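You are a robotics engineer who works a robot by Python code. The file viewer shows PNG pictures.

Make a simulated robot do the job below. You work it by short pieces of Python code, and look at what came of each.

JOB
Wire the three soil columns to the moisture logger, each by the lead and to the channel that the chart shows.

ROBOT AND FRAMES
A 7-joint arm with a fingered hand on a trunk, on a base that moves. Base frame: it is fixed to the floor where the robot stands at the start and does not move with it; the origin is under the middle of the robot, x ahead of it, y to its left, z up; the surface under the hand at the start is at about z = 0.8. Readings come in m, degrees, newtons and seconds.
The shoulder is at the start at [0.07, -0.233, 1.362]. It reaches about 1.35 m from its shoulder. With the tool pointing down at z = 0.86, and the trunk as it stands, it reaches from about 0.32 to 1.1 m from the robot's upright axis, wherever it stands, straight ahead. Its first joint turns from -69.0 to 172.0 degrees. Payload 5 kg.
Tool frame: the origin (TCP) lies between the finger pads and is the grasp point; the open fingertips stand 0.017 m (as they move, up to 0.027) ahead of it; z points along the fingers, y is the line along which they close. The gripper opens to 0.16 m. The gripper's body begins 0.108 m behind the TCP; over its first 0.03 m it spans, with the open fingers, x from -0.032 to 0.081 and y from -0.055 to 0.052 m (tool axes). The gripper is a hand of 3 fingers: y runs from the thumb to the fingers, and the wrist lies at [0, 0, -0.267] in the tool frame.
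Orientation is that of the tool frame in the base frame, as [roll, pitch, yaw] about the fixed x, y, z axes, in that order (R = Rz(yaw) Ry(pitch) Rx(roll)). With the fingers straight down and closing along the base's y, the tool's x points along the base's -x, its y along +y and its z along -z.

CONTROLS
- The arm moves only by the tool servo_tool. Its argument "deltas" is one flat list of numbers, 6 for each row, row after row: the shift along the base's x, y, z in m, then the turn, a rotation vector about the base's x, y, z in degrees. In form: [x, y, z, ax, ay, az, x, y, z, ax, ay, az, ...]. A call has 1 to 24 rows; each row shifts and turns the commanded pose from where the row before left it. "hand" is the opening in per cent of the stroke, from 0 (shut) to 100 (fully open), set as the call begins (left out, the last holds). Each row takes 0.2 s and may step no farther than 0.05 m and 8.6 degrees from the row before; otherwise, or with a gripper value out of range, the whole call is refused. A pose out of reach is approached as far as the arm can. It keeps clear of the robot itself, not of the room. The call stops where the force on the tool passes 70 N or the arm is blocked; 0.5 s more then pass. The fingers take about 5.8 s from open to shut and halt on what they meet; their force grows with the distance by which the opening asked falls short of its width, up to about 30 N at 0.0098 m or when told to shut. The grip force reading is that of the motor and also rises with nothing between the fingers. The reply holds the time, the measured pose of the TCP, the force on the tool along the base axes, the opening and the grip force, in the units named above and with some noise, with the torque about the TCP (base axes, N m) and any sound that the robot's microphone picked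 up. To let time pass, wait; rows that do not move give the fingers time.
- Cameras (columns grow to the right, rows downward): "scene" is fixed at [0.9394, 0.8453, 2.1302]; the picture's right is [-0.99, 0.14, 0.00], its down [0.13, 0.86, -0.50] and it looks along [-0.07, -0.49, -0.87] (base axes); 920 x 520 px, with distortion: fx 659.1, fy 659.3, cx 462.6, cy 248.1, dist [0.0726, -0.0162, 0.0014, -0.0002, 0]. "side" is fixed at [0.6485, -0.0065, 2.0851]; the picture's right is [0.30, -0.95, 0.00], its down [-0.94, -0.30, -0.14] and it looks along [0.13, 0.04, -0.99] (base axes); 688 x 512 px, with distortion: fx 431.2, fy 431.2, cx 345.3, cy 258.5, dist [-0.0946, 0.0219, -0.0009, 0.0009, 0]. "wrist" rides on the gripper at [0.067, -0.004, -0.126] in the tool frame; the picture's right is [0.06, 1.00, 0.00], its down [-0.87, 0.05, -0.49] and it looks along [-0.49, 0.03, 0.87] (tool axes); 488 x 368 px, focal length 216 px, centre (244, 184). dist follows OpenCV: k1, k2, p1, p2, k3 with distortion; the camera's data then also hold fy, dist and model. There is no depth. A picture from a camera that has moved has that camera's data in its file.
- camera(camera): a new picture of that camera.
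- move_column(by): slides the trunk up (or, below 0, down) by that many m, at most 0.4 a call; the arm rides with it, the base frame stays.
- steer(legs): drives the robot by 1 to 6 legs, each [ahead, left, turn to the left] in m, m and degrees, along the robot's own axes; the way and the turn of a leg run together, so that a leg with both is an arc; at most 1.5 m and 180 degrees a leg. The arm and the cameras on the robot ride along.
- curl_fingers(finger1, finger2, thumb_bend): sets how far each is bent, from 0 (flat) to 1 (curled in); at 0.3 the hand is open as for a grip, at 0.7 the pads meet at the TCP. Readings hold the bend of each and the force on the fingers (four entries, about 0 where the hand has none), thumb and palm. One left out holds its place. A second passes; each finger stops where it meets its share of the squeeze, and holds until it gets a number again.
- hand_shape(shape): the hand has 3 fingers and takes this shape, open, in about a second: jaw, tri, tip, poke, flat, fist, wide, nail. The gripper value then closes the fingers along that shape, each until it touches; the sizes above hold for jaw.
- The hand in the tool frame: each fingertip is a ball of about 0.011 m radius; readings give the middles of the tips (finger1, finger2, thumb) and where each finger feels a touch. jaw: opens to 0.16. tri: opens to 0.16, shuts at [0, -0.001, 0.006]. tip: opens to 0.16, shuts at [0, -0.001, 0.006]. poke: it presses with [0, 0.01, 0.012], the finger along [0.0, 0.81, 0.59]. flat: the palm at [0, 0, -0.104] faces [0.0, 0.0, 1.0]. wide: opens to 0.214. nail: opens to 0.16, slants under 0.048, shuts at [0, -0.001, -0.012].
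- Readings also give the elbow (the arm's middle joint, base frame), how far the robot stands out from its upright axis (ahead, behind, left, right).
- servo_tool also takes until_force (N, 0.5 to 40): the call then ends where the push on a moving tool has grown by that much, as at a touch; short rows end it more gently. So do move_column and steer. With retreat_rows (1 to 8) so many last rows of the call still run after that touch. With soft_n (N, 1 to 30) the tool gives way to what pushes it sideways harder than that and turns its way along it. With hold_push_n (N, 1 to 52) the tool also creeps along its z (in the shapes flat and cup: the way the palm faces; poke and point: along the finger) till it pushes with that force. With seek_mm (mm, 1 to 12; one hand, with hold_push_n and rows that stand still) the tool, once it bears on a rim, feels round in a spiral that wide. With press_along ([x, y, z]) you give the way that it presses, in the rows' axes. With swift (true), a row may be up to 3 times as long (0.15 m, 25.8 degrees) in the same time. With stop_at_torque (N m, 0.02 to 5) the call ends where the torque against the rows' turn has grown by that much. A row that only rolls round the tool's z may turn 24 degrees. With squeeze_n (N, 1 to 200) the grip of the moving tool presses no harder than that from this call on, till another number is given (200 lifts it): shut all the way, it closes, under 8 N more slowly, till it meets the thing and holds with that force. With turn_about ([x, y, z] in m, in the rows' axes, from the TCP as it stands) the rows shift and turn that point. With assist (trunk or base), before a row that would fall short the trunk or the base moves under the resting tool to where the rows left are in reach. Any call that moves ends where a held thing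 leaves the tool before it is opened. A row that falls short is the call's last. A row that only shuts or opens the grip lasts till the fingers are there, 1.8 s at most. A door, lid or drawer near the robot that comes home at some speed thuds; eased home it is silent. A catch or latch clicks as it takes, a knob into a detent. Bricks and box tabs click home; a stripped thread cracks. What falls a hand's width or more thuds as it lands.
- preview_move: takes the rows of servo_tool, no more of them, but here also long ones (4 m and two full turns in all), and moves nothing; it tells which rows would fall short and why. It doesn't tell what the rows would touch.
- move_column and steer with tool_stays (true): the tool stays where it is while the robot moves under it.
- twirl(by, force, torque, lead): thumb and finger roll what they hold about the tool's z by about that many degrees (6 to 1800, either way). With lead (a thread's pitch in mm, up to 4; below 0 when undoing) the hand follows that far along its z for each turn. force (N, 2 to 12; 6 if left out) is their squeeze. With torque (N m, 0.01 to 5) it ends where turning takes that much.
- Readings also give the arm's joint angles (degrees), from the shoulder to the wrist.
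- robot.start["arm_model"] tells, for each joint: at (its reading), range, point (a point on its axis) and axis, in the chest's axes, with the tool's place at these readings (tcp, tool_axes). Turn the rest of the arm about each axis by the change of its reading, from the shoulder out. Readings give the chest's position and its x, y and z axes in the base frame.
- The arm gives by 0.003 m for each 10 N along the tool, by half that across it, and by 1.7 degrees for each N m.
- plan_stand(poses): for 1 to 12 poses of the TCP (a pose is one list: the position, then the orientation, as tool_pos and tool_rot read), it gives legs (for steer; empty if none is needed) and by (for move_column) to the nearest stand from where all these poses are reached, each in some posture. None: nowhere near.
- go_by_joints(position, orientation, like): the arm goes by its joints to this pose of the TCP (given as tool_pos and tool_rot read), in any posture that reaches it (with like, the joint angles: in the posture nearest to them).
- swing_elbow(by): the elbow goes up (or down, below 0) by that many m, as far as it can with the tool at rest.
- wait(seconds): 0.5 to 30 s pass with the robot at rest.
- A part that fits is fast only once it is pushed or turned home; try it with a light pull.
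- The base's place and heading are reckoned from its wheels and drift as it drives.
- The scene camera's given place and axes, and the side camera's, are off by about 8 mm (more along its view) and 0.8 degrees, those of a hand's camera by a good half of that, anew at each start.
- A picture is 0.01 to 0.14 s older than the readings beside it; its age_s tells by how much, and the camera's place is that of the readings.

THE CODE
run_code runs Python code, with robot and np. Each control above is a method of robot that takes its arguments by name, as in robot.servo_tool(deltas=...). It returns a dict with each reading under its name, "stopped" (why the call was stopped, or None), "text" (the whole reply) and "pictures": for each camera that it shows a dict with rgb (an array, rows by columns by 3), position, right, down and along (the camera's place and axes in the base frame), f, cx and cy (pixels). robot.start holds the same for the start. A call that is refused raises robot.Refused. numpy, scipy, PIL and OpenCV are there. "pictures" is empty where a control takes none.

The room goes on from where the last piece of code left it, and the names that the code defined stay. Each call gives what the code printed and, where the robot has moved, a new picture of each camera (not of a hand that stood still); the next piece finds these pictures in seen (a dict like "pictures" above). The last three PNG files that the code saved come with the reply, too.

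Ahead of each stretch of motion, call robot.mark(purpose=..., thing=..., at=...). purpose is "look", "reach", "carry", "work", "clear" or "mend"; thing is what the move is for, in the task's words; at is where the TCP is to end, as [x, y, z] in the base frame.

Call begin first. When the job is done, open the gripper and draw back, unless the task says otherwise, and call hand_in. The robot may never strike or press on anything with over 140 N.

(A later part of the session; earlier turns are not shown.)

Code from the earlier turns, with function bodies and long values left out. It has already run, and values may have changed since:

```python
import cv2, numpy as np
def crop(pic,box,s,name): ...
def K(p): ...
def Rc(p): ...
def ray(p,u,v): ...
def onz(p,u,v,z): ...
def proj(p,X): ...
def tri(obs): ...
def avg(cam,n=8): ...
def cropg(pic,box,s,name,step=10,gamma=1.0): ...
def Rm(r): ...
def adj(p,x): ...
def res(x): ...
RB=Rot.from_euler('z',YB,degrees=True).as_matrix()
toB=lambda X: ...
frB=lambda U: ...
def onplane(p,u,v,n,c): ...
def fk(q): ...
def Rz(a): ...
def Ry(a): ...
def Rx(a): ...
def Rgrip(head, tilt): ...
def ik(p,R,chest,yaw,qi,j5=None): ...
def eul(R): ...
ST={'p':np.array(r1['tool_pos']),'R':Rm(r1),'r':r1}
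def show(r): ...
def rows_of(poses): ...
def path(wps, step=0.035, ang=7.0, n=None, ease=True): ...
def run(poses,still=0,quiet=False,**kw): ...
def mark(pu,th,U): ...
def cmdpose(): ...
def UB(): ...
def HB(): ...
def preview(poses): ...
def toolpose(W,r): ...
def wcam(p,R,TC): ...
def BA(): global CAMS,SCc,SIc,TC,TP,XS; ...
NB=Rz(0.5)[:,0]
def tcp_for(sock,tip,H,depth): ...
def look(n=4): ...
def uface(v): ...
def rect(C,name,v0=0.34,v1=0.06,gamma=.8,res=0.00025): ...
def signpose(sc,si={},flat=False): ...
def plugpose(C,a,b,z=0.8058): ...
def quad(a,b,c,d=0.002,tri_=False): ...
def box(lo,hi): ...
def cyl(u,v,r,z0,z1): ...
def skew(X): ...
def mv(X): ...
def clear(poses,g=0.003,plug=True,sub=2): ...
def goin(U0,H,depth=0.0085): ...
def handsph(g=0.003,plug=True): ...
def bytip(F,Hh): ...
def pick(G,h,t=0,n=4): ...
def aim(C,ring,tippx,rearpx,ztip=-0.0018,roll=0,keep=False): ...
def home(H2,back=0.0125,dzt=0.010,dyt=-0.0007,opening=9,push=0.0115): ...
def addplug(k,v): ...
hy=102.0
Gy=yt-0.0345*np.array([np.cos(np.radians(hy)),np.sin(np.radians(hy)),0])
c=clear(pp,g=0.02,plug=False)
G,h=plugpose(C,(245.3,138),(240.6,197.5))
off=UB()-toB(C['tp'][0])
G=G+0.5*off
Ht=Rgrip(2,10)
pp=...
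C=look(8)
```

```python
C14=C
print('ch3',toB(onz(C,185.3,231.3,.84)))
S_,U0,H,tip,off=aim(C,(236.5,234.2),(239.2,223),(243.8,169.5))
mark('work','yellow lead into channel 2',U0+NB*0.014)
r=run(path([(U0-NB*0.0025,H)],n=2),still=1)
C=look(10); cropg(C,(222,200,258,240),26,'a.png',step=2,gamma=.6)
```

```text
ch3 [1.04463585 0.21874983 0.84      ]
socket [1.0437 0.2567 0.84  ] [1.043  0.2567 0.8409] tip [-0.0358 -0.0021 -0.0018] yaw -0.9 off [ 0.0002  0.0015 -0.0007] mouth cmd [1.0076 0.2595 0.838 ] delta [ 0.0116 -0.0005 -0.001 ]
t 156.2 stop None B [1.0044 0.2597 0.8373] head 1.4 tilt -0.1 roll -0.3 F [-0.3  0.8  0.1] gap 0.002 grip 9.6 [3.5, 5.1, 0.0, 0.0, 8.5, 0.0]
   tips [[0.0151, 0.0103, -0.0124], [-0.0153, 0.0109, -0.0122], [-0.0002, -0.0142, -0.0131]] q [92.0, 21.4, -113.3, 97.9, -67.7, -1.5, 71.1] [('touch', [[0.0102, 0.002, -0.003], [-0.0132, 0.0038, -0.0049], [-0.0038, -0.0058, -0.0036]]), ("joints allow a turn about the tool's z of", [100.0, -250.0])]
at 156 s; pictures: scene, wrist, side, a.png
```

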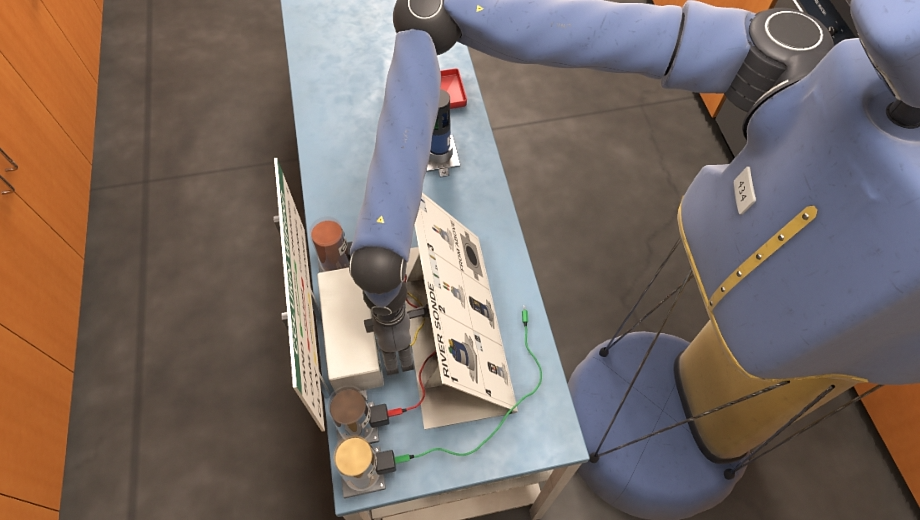

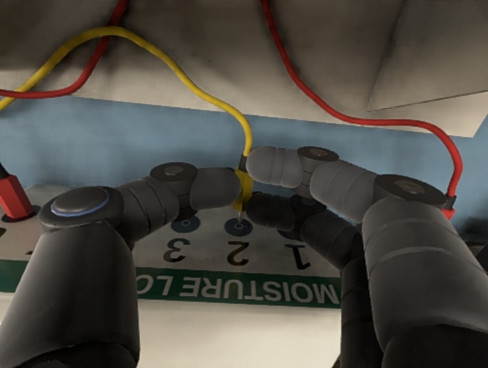

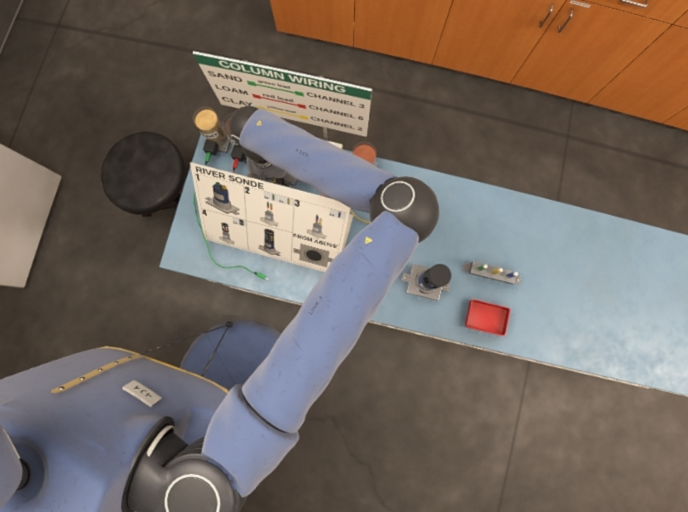

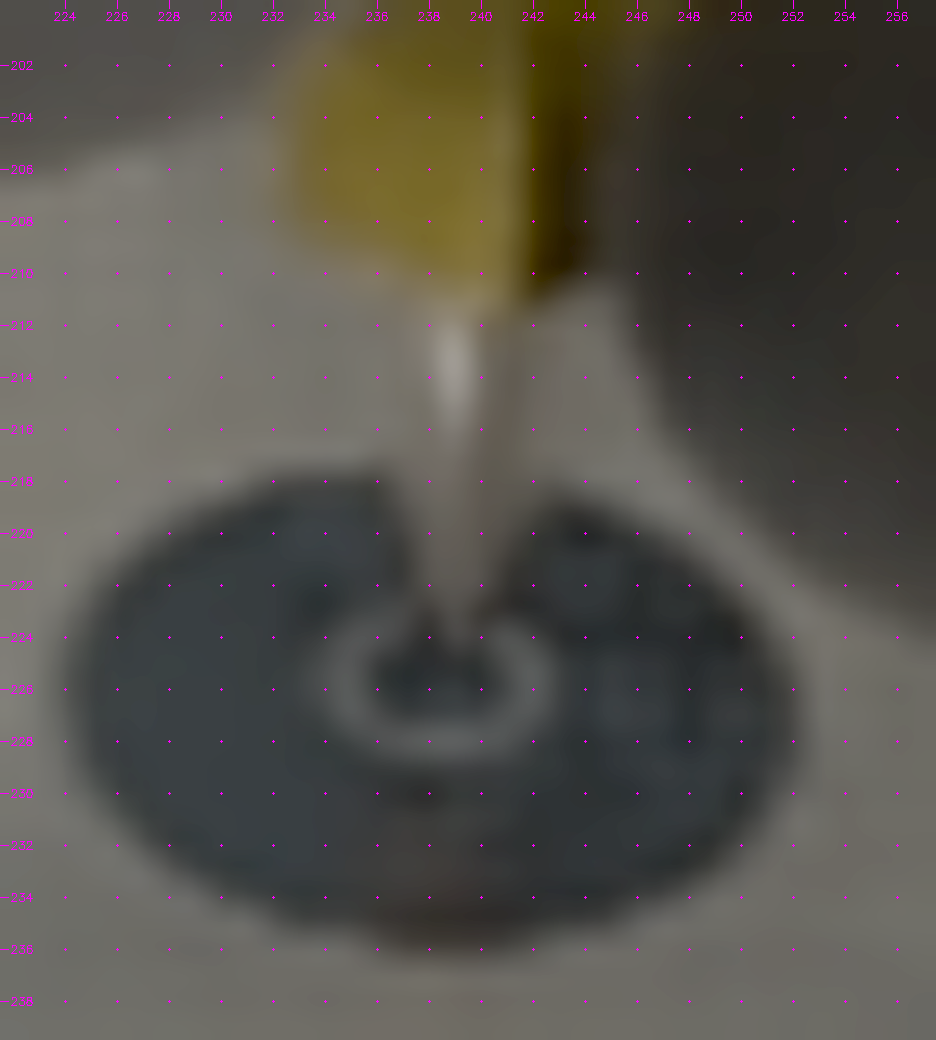

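```python
S_,U1,H,tip,off=aim(C,(238.3,225.6),(239.1,223.1),(243.8,169.5),keep=True)
U0=np.r_[(U0[0]+U1[0])/2,U1[1],(U0[2]+U1[2]+0.8386)/3]
r=run([(frB(U0+NB*d),RB@H) for d in(-0.0015,0,0.002,0.004,0.006,0.008,0.009)],until_force=7)
C=look(); cropg(C,(210,150,275,250),10,'a.png',step=5,gamma=.55)
```

```text
socket [1.0425 0.2571 0.84  ] [1.0429 0.2571 0.8395] tip [-0.0359 -0.0022 -0.0018] yaw -1.0 off [0.0005 0.0006 0.0004] mouth cmd [1.0072 0.259  0.8383] delta [ 0.0021 -0.0004  0.0003]
t 157.9 stop None B [1.0151 0.2561 0.8376] head 1.5 tilt 0.0 roll -0.3 F [-3.2  0.4 -0.3] gap 0.0018 grip 10.0 [3.8, 5.8, 0.0, 0.0, 8.8, 0.1]
   tips [[0.0151, 0.0103, -0.0124], [-0.0151, 0.0111, -0.0109], [-0.0006, -0.0141, -0.0121]] q [92.0, 21.1, -113.3, 96.2, -67.7, -0.9, 69.8] [('touch', [[0.0099, 0.0019, -0.003], [-0.0138, 0.0037, -0.005], [-0.0031, -0.0063, -0.005]]), ("joints allow a turn about the tool's z of", [100.0, -250.0])]
at 158 s; pictures: scene, wrist, side, a.png
```

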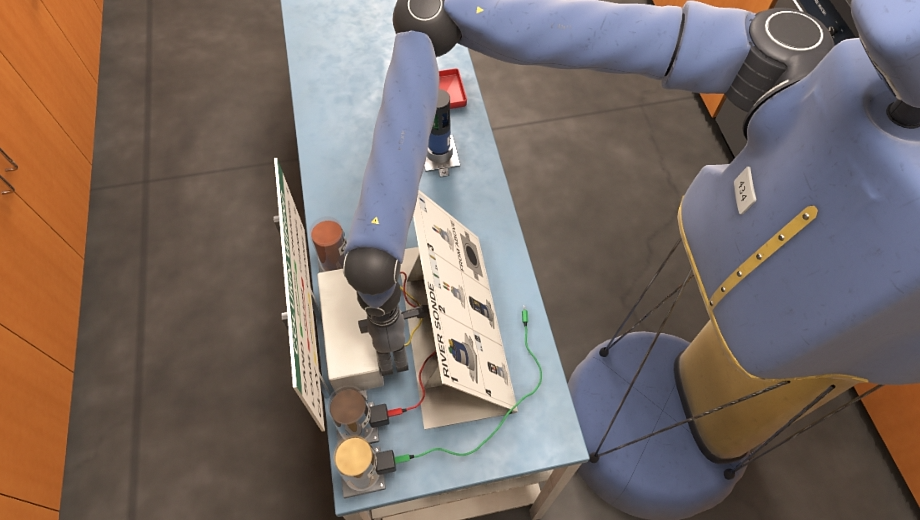

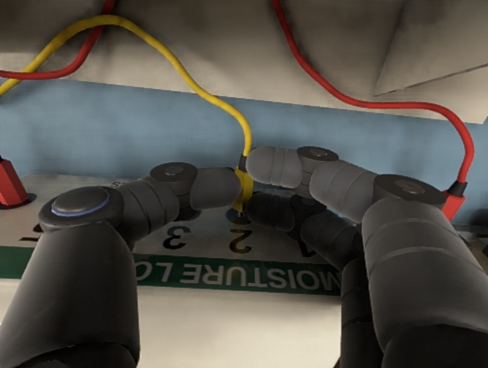

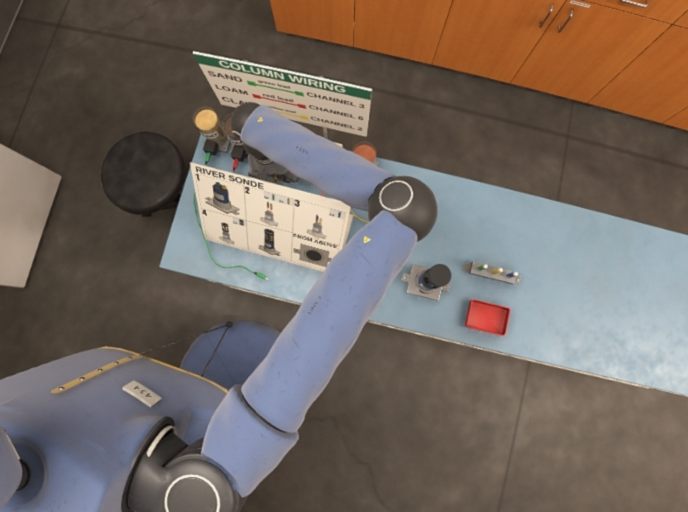

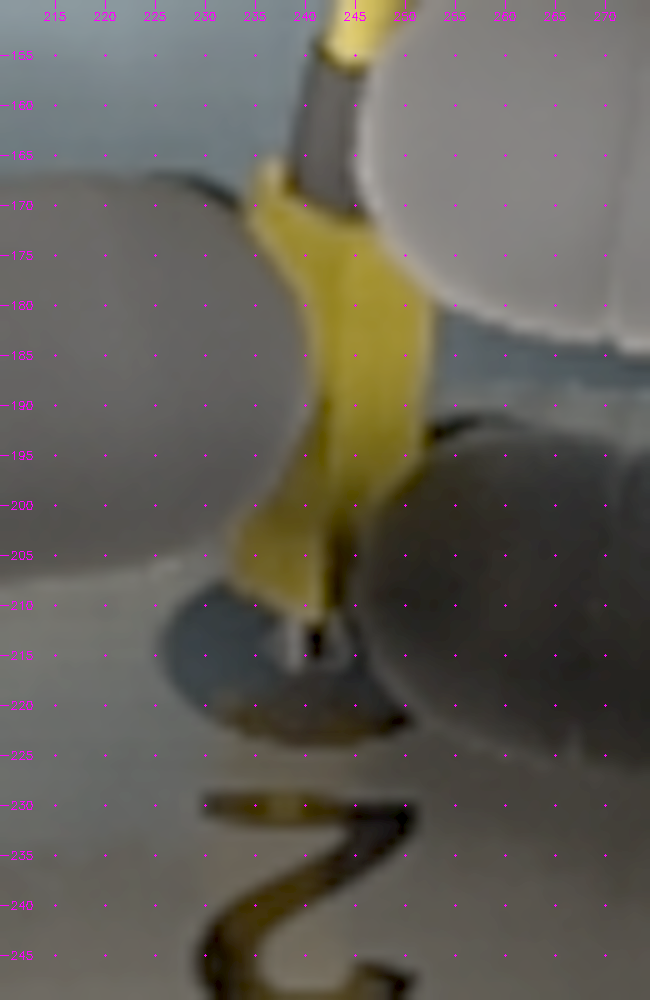

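```python
r=home(Rgrip(1.2,0),back=0.013,dyt=-0.001,push=0.0125)
```

```text
t 161.7 stop None B [1.0029 0.2554 0.8279] head 1.3 tilt 0.0 roll -0.1 F [-0.1 -1.7 -0.3] gap 0.0045 grip 4.9 [0.1, 2.0, 0.0, 0.0, 5.3, 0.0]
   tips [[0.0147, 0.0076, -0.0101], [-0.0151, 0.0142, -0.0116], [0.0001, -0.0174, -0.0124]] q [91.2, 21.6, -113.4, 97.6, -67.4, -2.2, 70.7] [('mean force', [0.23, -0.12, 0.12]), ('touch', [None, [-0.0162, 0.0048, -0.0117], [-0.0033, -0.0075, -0.0115]]), ("joints allow a turn about the tool's z of", [100.0, -250.0])]
t 163.5 stop stopped in row 7: the force on the tool changed by as much as was asked; the commanded pose now lies on the row's line, as far along as the tool got B [1.007  0.2566 0.8273] head 1.3 tilt -0.1 roll -0.1 F [-3.1 -1.3  1.5] gap 0.0032 grip 10.5 [0.2, 4.5, 0.0, 0.0, 11.4, 0.0]
   tips [[0.0145, 0.0072, -0.0114], [-0.0151, 0.0142, -0.0116], [-0.0001, -0.0154, -0.0136]] q [91.0, 21.4, -113.2, 97.1, -67.5, -2.3, 70.5] [('touch', [None, [-0.0147, 0.0062, -0.014], [-0.0034, -0.007, -0.0134]]), ("joints allow a turn about the tool's z of", [100.0, -250.0]), ('stopped in row 7', "the force on the tool changed by as much as was asked; the commanded pose now lies on the row's line, as far along as the tool got")]
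at 164 s; pictures: scene, wrist, side, a.png, b.png
```

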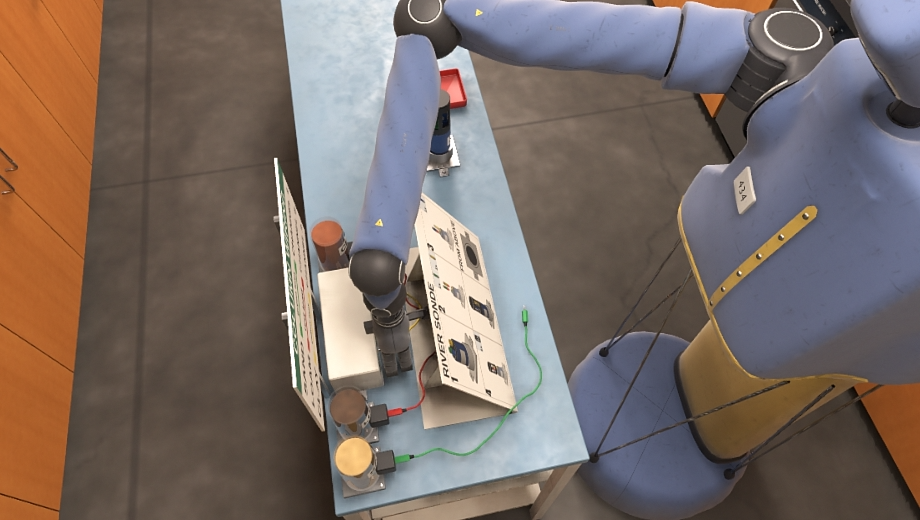

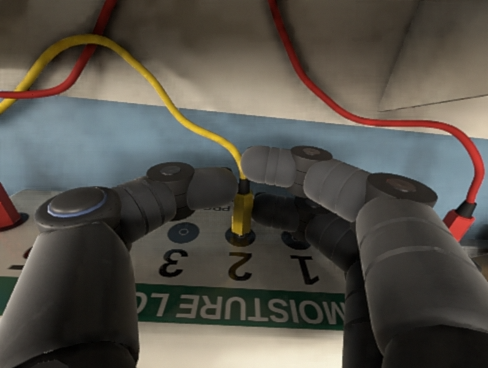

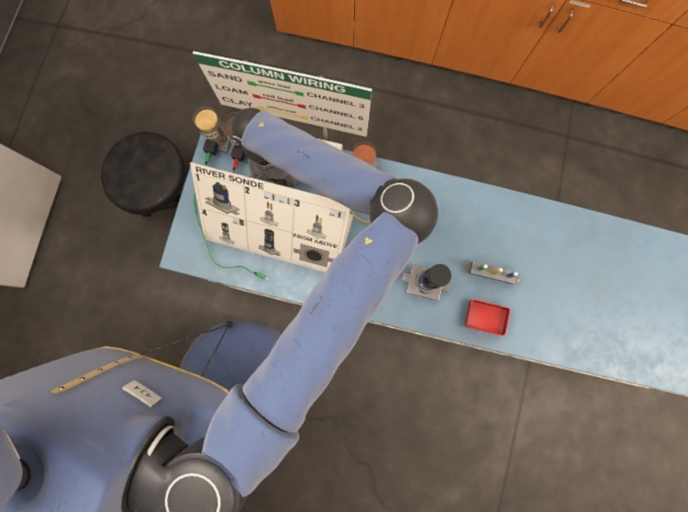

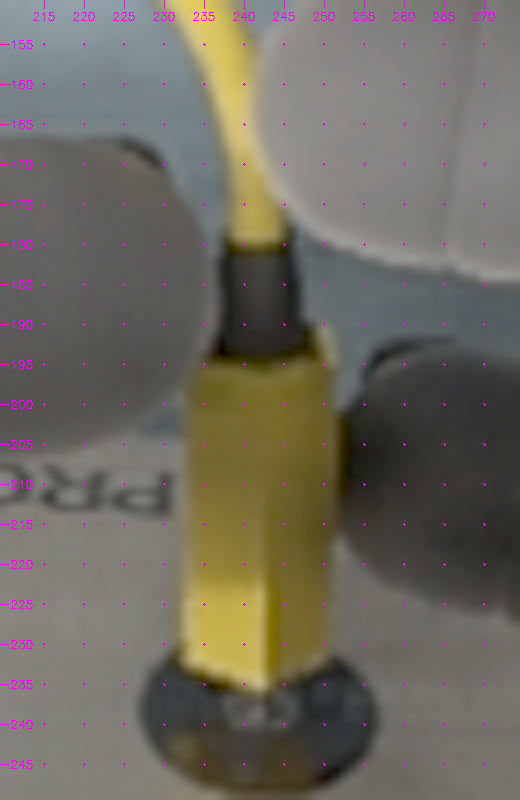

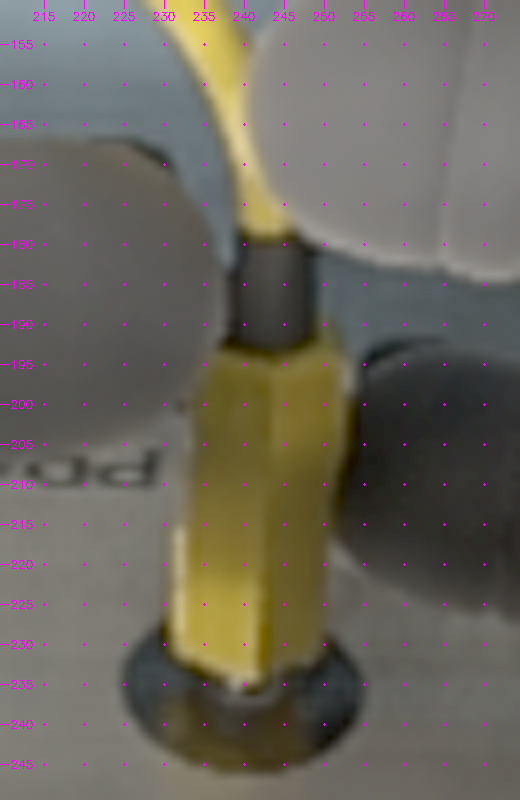

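```python
def press(H2,shift,push,uf):
    U=UB()+np.array(shift)
    r=run([(frB(U+NB*d),RB@H2) for d in np.linspace(0.001,push,7)],until_force=uf)
    if r['stopped']: ST['R']=RB@H2; ST['p']=cmdpose()
    if r.get('heard'):
        F=-toB(r['contact_force'])[0]; d=(F/2.4+1.5)*0.001; U=UB()
        run([(frB(U-NB*d*s),RB@H2) for s in(.6,1)],still=4)
    C=look(); cropg(C,(210,150,275,250),8,'b.png',step=5,gamma=.55)
    return r
print(UB())
r=press(Rgrip(1.2,0),(0,-0.0008,0.0005),0.011,24)
```

```text
[1.00649945 0.25702168 0.82913333]
t 165.3 stop None B [1.0123 0.2563 0.8284] head 1.5 tilt 0.0 roll -0.3 F [-15.1  -0.4   0.6] gap 0.003 grip 9.7 [1.6, 5.5, 0.0, 0.1, 11.7, 0.1]
   tips [[0.0148, 0.0068, -0.0101], [-0.0151, 0.0142, -0.0116], [-0.0001, -0.0154, -0.0136]] q [91.0, 21.2, -113.1, 96.0, -67.6, -1.8, 69.5] [('touch', [[0.0077, 0.002, -0.0127], [-0.0146, 0.0053, -0.0128], [-0.0017, -0.0072, -0.0132]]), ("joints allow a turn about the tool's z of", [100.0, -250.0]), ('heard', 'snap')]
t 166.5 stop None B [1.0108 0.2568 0.8305] head 1.4 tilt 0.0 roll -0.2 F [0.8 1.5 0.4] gap 0.0026 grip 4.4 [0.0, 3.8, 0.1, 0.0, 6.6, 0.1]
   tips [[0.0148, 0.0068, -0.0101], [-0.0146, 0.015, -0.0108], [-0.0001, -0.0154, -0.0136]] q [91.0, 21.4, -112.9, 96.5, -67.8, -1.9, 69.9] [('mean force', [0.84, 0.91, 0.34]), ('touch', [None, [-0.015, 0.0066, -0.0123], [-0.0032, -0.0071, -0.0117]]), ("joints allow a turn about the tool's z of", [100.0, -250.0])]
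at 167 s; pictures: scene, wrist, side, b.png
```

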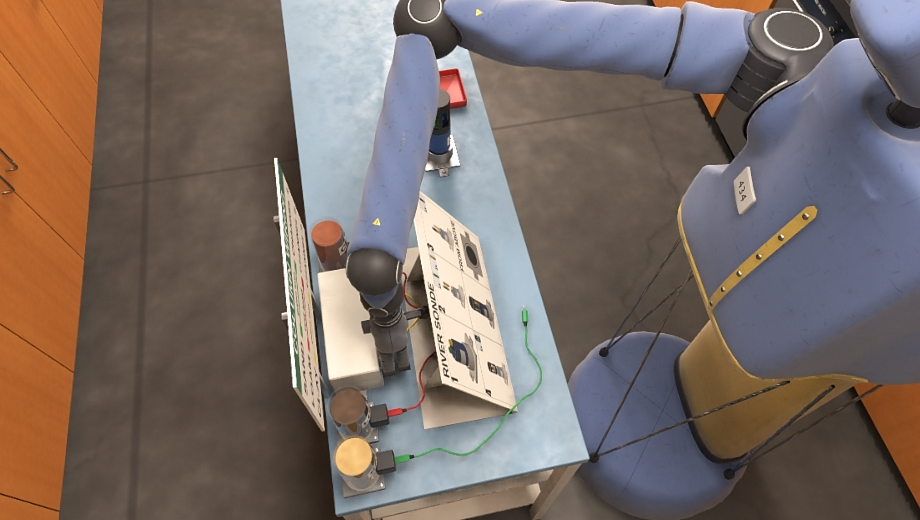

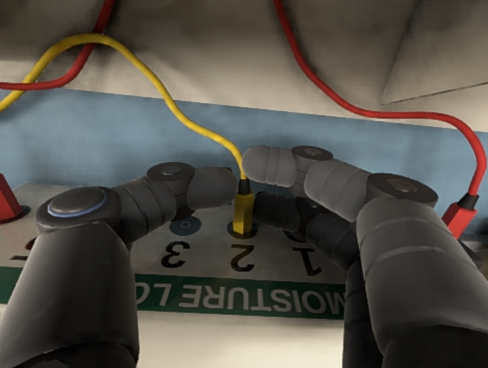

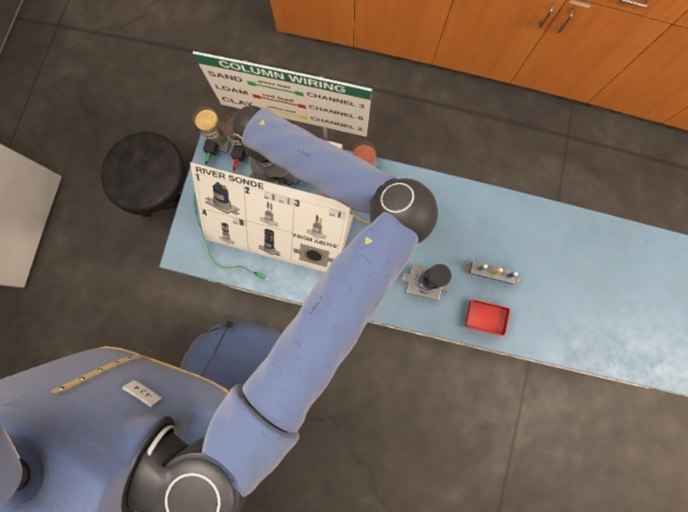

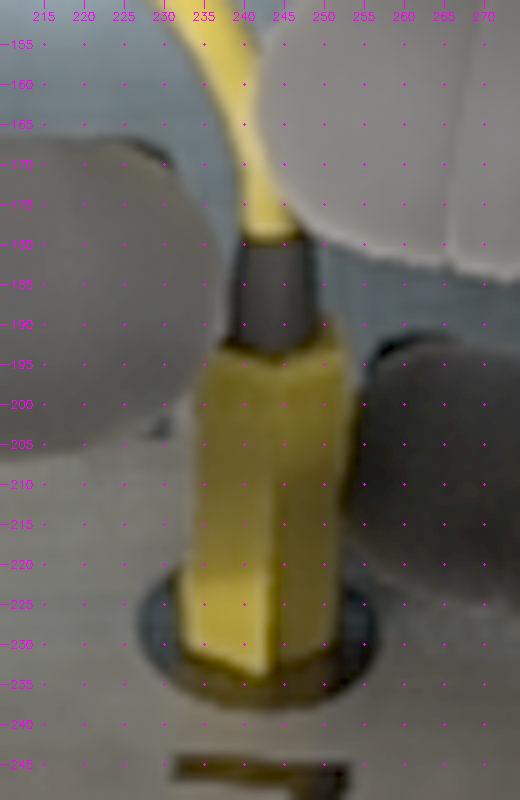

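```python
r=run([(frB(UB()-NB*0.0008),ST['R'])],still=3)
addplug('ch2',0.257)
Ht=Rgrip(0.5,9)
pp=path([(UB()+[-0.004,0,0.026],Rgrip(1,3)),((1.0,0.235,0.87),Ht),((0.999,0.1,0.872),Ht),((0.998,0.0,0.872),Rgrip(-6,8)),((0.995,-0.07,0.87),Rgrip(-30,4)),((0.99,-0.125,0.86),Rgrip(-62,0))],step=0.033,ang=7)
c=clear(pp,g=0.02,plug=False); print(len(pp),c)
if toB(r['mean force'])[0]>1.2:
    mark('clear','yellow lead',(1.0,0.25,0.86))
    run([],still=1,hand=11,quiet=True)
    mark('reach','yellow lead',(0.98,-0.17,0.80))
    r=run(pp,hand=13.5)
    C=look(); cropg(C,(150,100,330,260),6,'a.png',step=10,gamma=1); S=avg('scene',4); cropg(S,(340,150,440,250),9,'b.png')
```

```text
t 167.6 stop None B [1.0103 0.2566 0.8302] head 1.4 tilt 0.1 roll -0.3 F [ 3.8  0.6 -0.5] gap 0.0026 grip 10.1 [0.0, 5.2, 0.0, 0.1, 8.7, 0.0]
   tips [[0.0148, 0.0068, -0.0101], [-0.0153, 0.014, -0.0105], [-0.0001, -0.0154, -0.0136]] q [91.0, 21.5, -112.9, 96.6, -67.8, -1.9, 70.0] [('mean force', [3.23, 0.83, 0.4]), ('touch', [None, [-0.0144, 0.0062, -0.0126], [-0.0042, -0.0063, -0.0131]]), ("joints allow a turn about the tool's z of", [100.0, -250.0])]
18 {'sign': (0.0189, 9, [0.071, -0.004, -0.137]), 'gusset': (0.0296, 6, [0.071, -0.004, -0.137]), 'logger': (0.0053, 0, [-0.015, 0.064, -0.055]), 'ch2': (0.0044, 0, [-0.015, 0.02, -0.012]), 'ch6': (0.0246, 6, [-0.015, 0.02, -0.012]), 'columns': (0.0227, 11, [-0.015, 0.064, -0.055])}
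t 172.7 stop None B [ 0.9921 -0.1252  0.8598] head -62.0 tilt 0.4 roll -0.3 F [-0.8 -0.1  0.4] gap 0.0209 grip 0.1 [0.0, 0.0, 0.0, 0.0, 0.0, 0.0]
   tips [[0.015, 0.0209, -0.0105], [-0.0145, 0.0212, -0.0109], [-0.0003, -0.0231, -0.0134]] q [96.6, 52.9, -117.6, 98.0, -67.5, 1.0, 102.9] [("joints allow a turn about the tool's z of", [70.0, -280.0])]
at 173 s; pictures: scene, wrist, side, a.png, b.png
```

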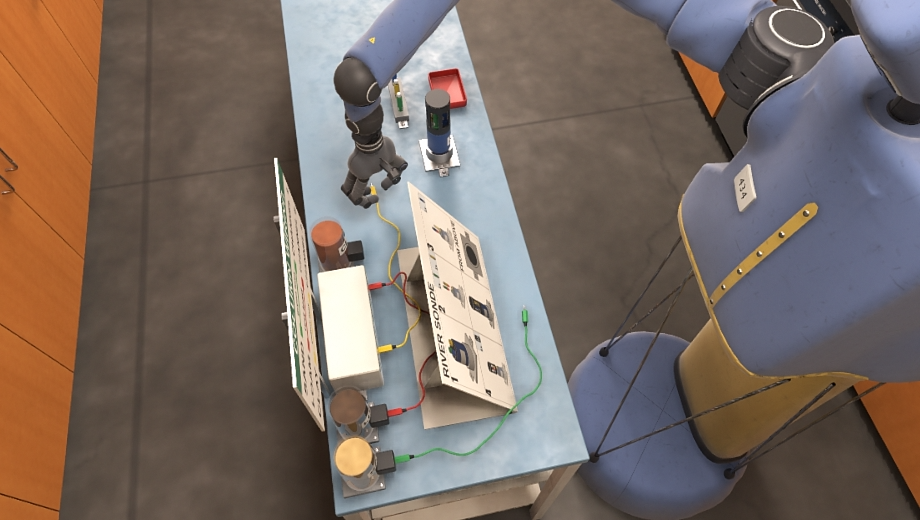

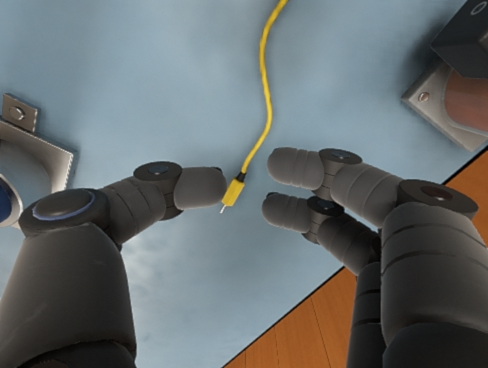

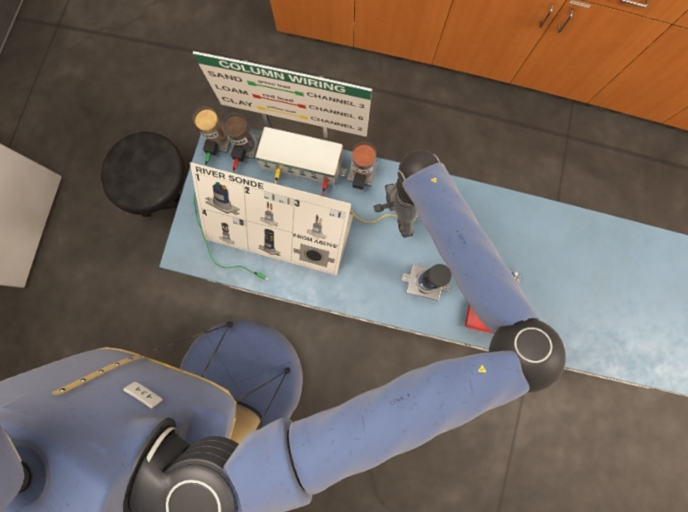

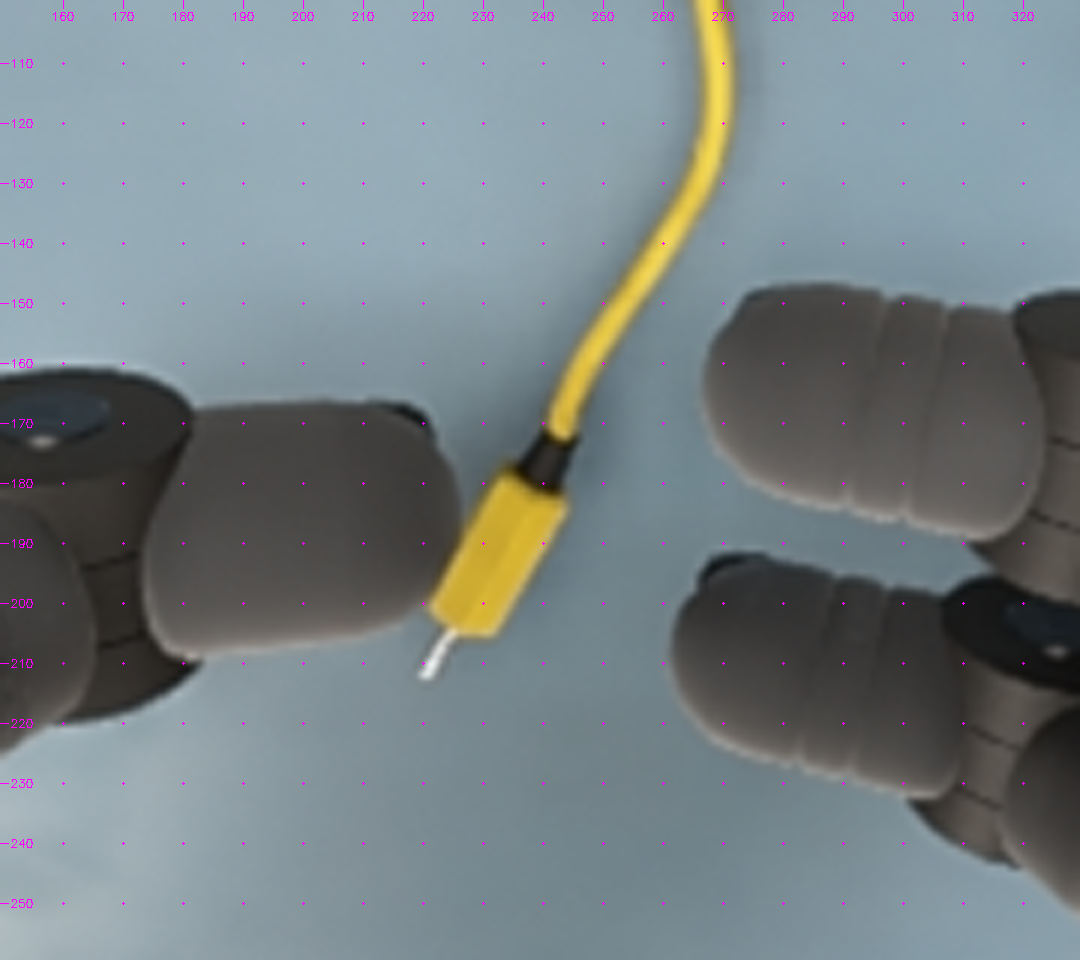

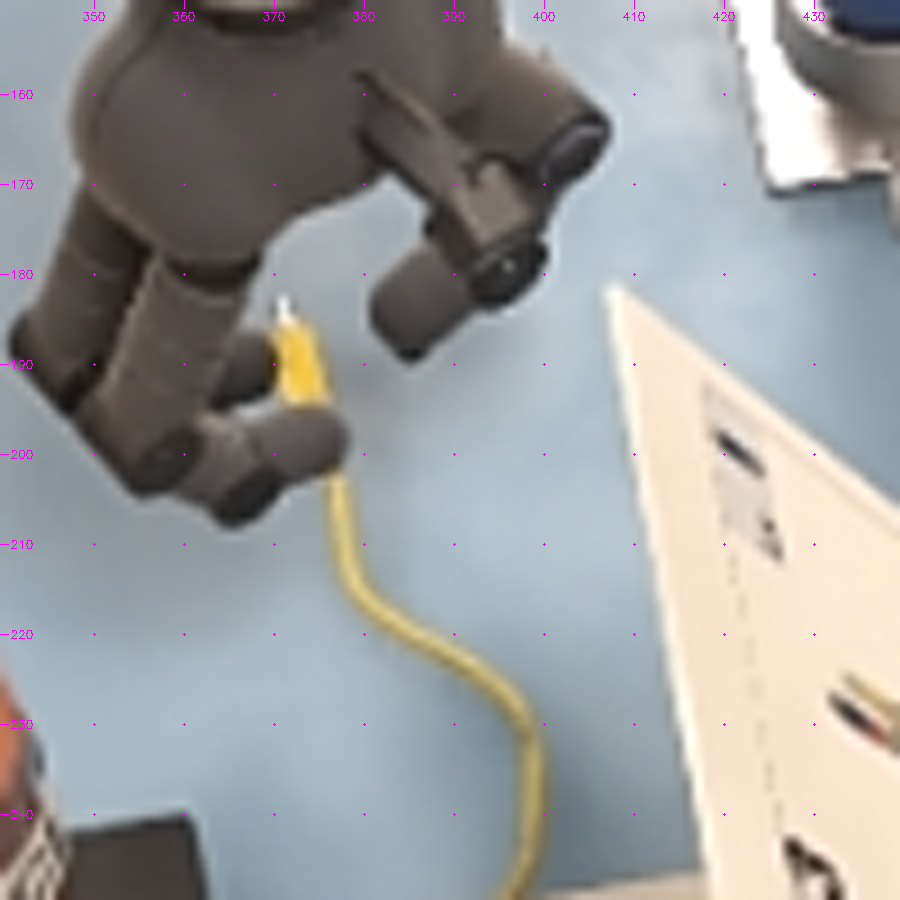

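```python
G,h=plugpose(C,(243,171.8),(220.2,212.7))
mark('reach','yellow lead',(G[0],G[1],0.80))
r=run(path([((G[0],G[1],0.826),Rgrip(h,0))],step=0.02))
C=look(); cropg(C,(215,125,275,225),10,'a.png',step=5,gamma=1)
```

```text
boot [ 1.0014 -0.1441  0.8058] tip [ 1.0057 -0.1954  0.8058] len 0.0514 head -85.2
t 174.6 stop None B [ 1.0025 -0.1622  0.8263] head -85.1 tilt 0.3 roll -0.1 F [-0.3 -0.2 -0.8] gap 0.0209 grip 0.0 [0.1, 0.0, 0.0, 0.0, 0.0, 0.0]
   tips [[0.015, 0.0209, -0.0105], [-0.0145, 0.0212, -0.0109], [-0.0003, -0.0231, -0.0134]] q [91.7, 53.7, -115.3, 92.4, -66.0, 0.0, 120.1] [("joints allow a turn about the tool's z of", [50.0, -300.0])]
at 175 s; pictures: scene, wrist, side, a.png
```

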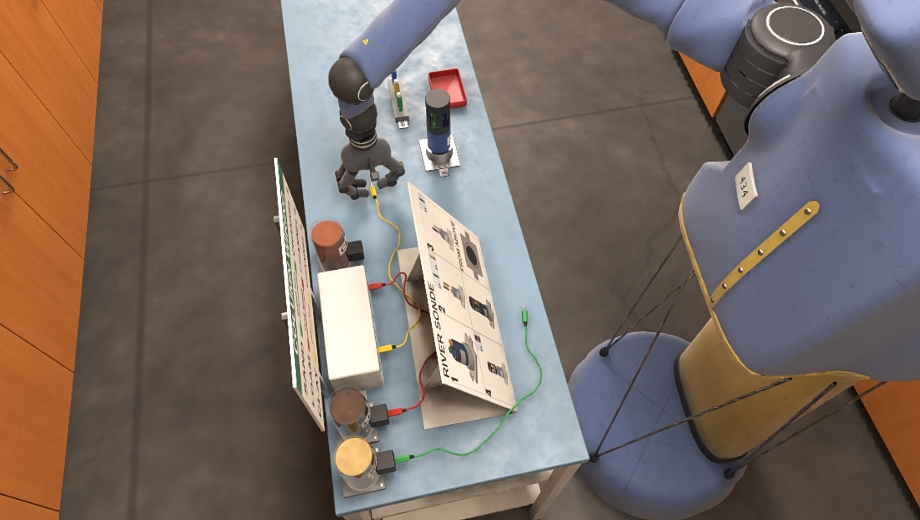

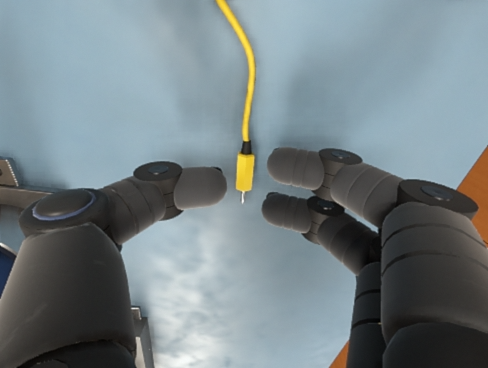

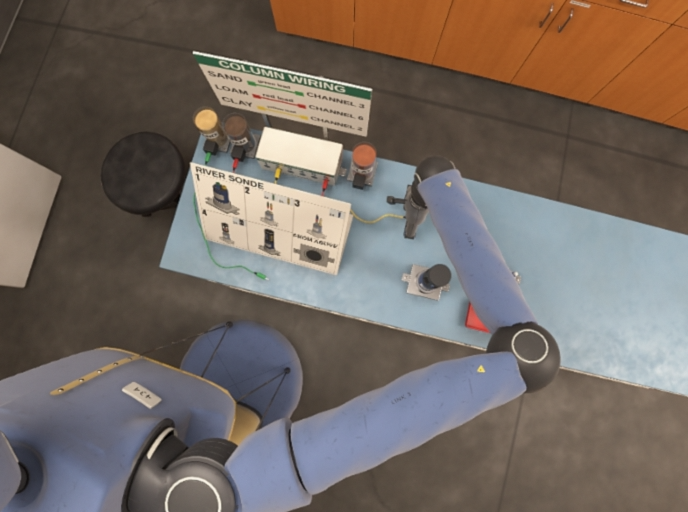

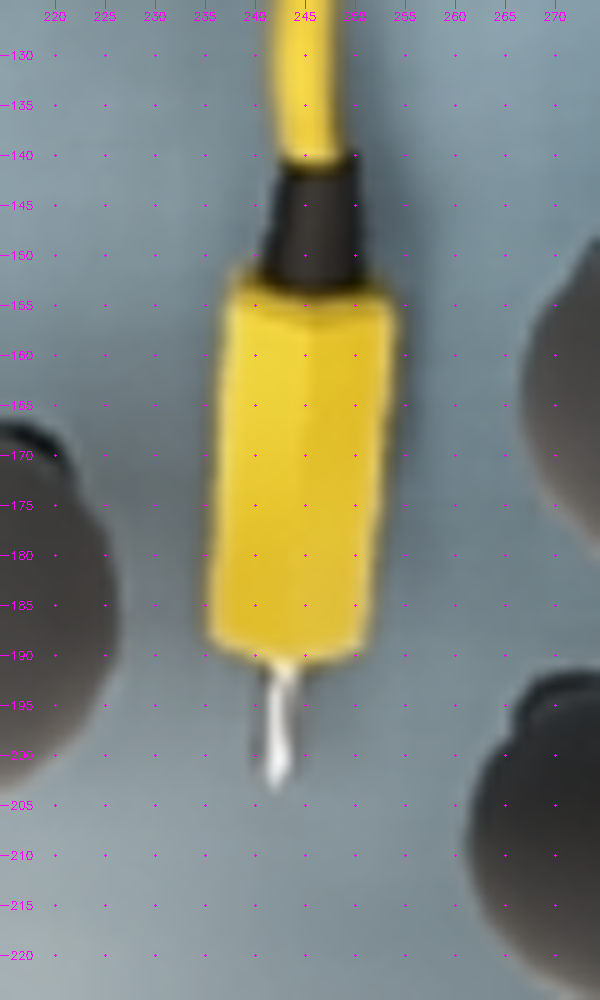

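```python
G,h=plugpose(C,(246.5,139.8),(241.8,203.4)); off=UB()-toB(C['tp'][0]); print(G,h,off)
G=G+0.5*off
r=pick(G,h,0,n=3)
mark('carry','yellow lead',(1.008,0.013,0.839))
r=run(path([(UB()+[0,0,0.024],HB())],n=3))
C=look(2); cropg(C,(210,140,275,240),6,'b.png',step=5,gamma=1)
pp=path([((1.008,-0.145,0.84),Rgrip(-45,0)),((1.006,-0.09,0.845),Rgrip(-8,0)),((0.997,-0.03,0.842),Rgrip(1.5,0)),((0.997,0.013,0.839),Rgrip(1.5,0))],step=0.028,ang=7)
c=clear(pp); print(len(pp),c)
if min(v[0] for v in c.values())>0.006 and r['finger_gap']>0.002 and r['finger forces'][4]>1:
    r=run(pp,squeeze_n=10,still=2)
    C=look(8); cropg(C,(205,145,275,260),9,'a.png',step=5,gamma=.6)
```

```text
boot [ 1.0009 -0.1435  0.8058] tip [ 1.0052 -0.1958  0.8058] len 0.0525 head -85.3
[ 1.00235984 -0.1611671   0.8058    ] -85.2848048988188 [-1.41876809e-06  5.11833368e-04 -4.37473648e-04]
t 176.6 stop None B [ 1.0014 -0.1617  0.7982] head -85.1 tilt 0.3 roll -0.1 F [ 0.3 -0.2  2. ] gap 0.0211 grip 0.0 [1.3, 1.6, 0.1, 0.0, 0.2, 0.1]
   tips [[0.0152, 0.0217, -0.0119], [-0.0143, 0.0208, -0.0124], [-0.0003, -0.0231, -0.0134]] q [90.3, 53.3, -115.4, 91.5, -64.8, -0.6, 119.8] [('mean force', [0.32, -0.46, 1.87]), ('touch', [[0.0127, 0.0187, -0.0016], [-0.0165, 0.019, -0.0018], None]), ("joints allow a turn about the tool's z of", [50.0, -300.0])]
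t 178.4 stop None B [ 1.0012 -0.1616  0.7979] head -85.1 tilt 0.3 roll -0.1 F [ 0.2 -0.6  4.3] gap 0.0059 grip 5.5 [2.9, 3.6, 0.0, 0.1, 5.7, 0.0]
   tips [[0.0144, 0.0111, -0.0115], [-0.0143, 0.0131, -0.0122], [-0.0004, -0.016, -0.0144]] q [90.3, 53.2, -115.3, 91.5, -64.9, -0.5, 119.8] [('mean force', [0.35, -0.1, 2.74]), ('touch', [[0.0141, 0.0047, -0.0066], [-0.015, 0.0069, -0.0058], [-0.0001, -0.0078, -0.0065]]), ("joints allow a turn about the tool's z of", [50.0, -300.0])]
t 179.4 stop None B [ 1.0035 -0.1616  0.8209] head -85.1 tilt 0.3 roll -0.1 F [-0.5  0.  -0.7] gap 0.0043 grip 5.7 [1.5, 1.7, 0.1, 0.0, 3.0, 0.1]
   tips [[0.0144, 0.0111, -0.0115], [-0.0142, 0.0117, -0.0116], [-0.0001, -0.0152, -0.0136]] q [91.6, 53.9, -114.4, 92.5, -66.8, -0.1, 120.1] [('touch', [[0.0109, 0.003, -0.0044], [-0.0119, 0.0037, -0.0046], [-0.0031, -0.0061, -0.0063]]), ("joints allow a turn about the tool's z of", [50.0, -300.0])]
16 {'columns': (0.0101, 15, [-0.036, 0.0, -0.002]), 'sign': (0.0221, 15, [0.071, -0.004, -0.137]), 'logger': (0.0197, 15, [-0.015, 0.06, -0.055]), 'gusset': (0.0305, 15, [0.015, 0.06, -0.055]), 'ch6': (0.0378, 15, [-0.015, 0.048, -0.037])}
t 183.3 stop None B [0.9971 0.0127 0.8382] head 1.8 tilt 0.5 roll -0.3 F [-0.2  0.6 -0.3] gap 0.0023 grip 10.0 [4.3, 5.0, 0.0, 0.0, 8.6, 0.0]
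   tips [[0.0146, 0.01, -0.0123], [-0.0142, 0.0117, -0.0116], [0.0, -0.0136, -0.013]] q [97.2, 41.4, -121.2, 101.3, -63.6, 0.0, 53.5] [('mean force', [-0.17, 0.08, -0.11]), ('touch', [[0.0103, 0.0029, -0.0032], [-0.0127, 0.0038, -0.006], [-0.0037, -0.0067, -0.0046]]), ("joints allow a turn about the tool's z of", [120.0, -230.0])]
at 183 s; pictures: scene, wrist, side, b.png, a.png
```

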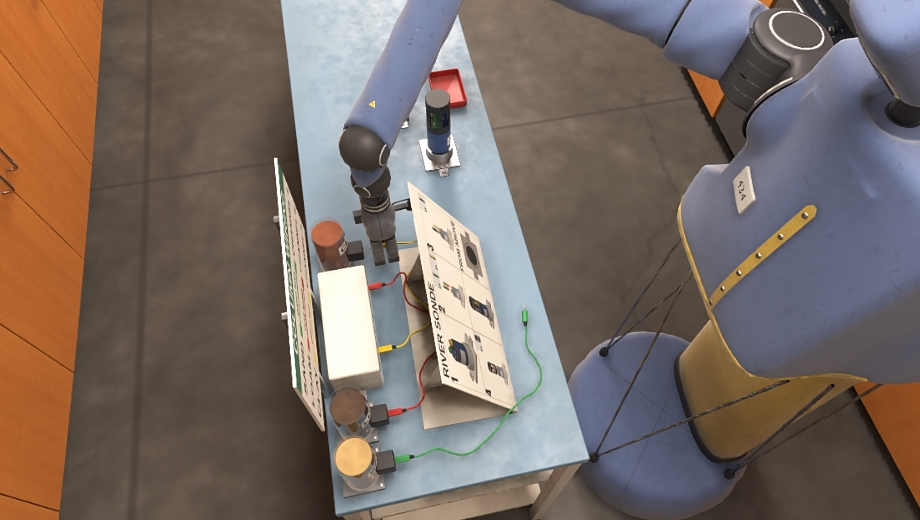

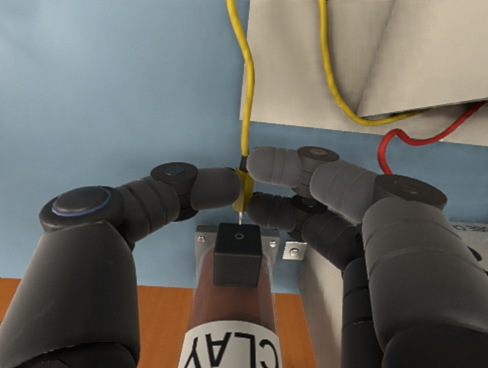

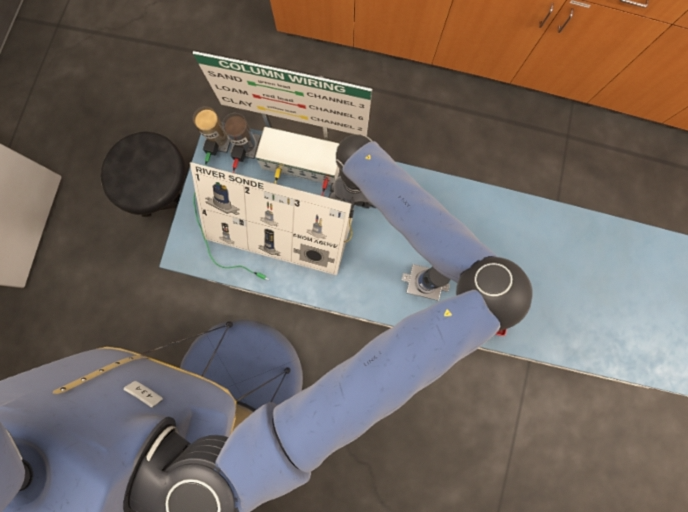

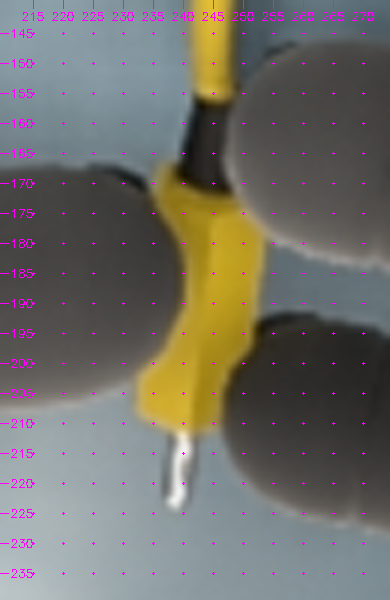

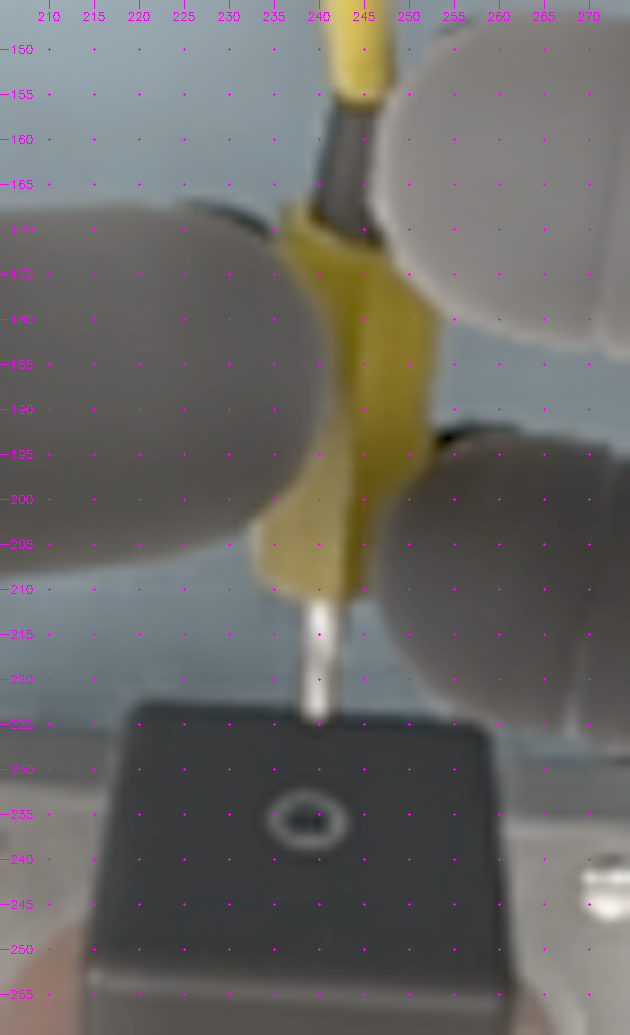

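```python
S_,U0,H,tip,off=aim(C,(238.7,235.7),(239.8,223.8),(244.4,169.8))
mark('work','yellow lead into clay column',U0+NB*0.014)
r=run(path([(U0-NB*0.0025,H)],n=2),still=1)
C=look(10); cropg(C,(222,200,258,240),26,'a.png',step=2,gamma=.6)
```

```text
socket [1.0452 0.0121 0.84  ] [1.0451 0.0121 0.8401] tip [-0.0366 -0.0017 -0.0018] yaw -0.8 off [-0.0006  0.0005  0.0008] mouth cmd [1.008  0.0134 0.8394] delta [0.011  0.0004 0.0004]
t 184.1 stop None B [1.0057 0.0149 0.8389] head 1.3 tilt 0.1 roll -0.3 F [0.3 0.1 0.1] gap 0.0023 grip 9.7 [4.3, 5.0, 0.0, 0.0, 8.7, 0.0]
   tips [[0.0146, 0.01, -0.0123], [-0.0142, 0.0117, -0.0116], [0.0, -0.0136, -0.013]] q [97.0, 41.0, -120.9, 100.4, -63.5, 0.1, 53.6] [('touch', [[0.0099, 0.0026, -0.0039], [-0.0116, 0.0043, -0.0046], [-0.0026, -0.0055, -0.0045]]), ("joints allow a turn about the tool's z of", [120.0, -230.0])]
at 184 s; pictures: scene, wrist, side, a.png
```

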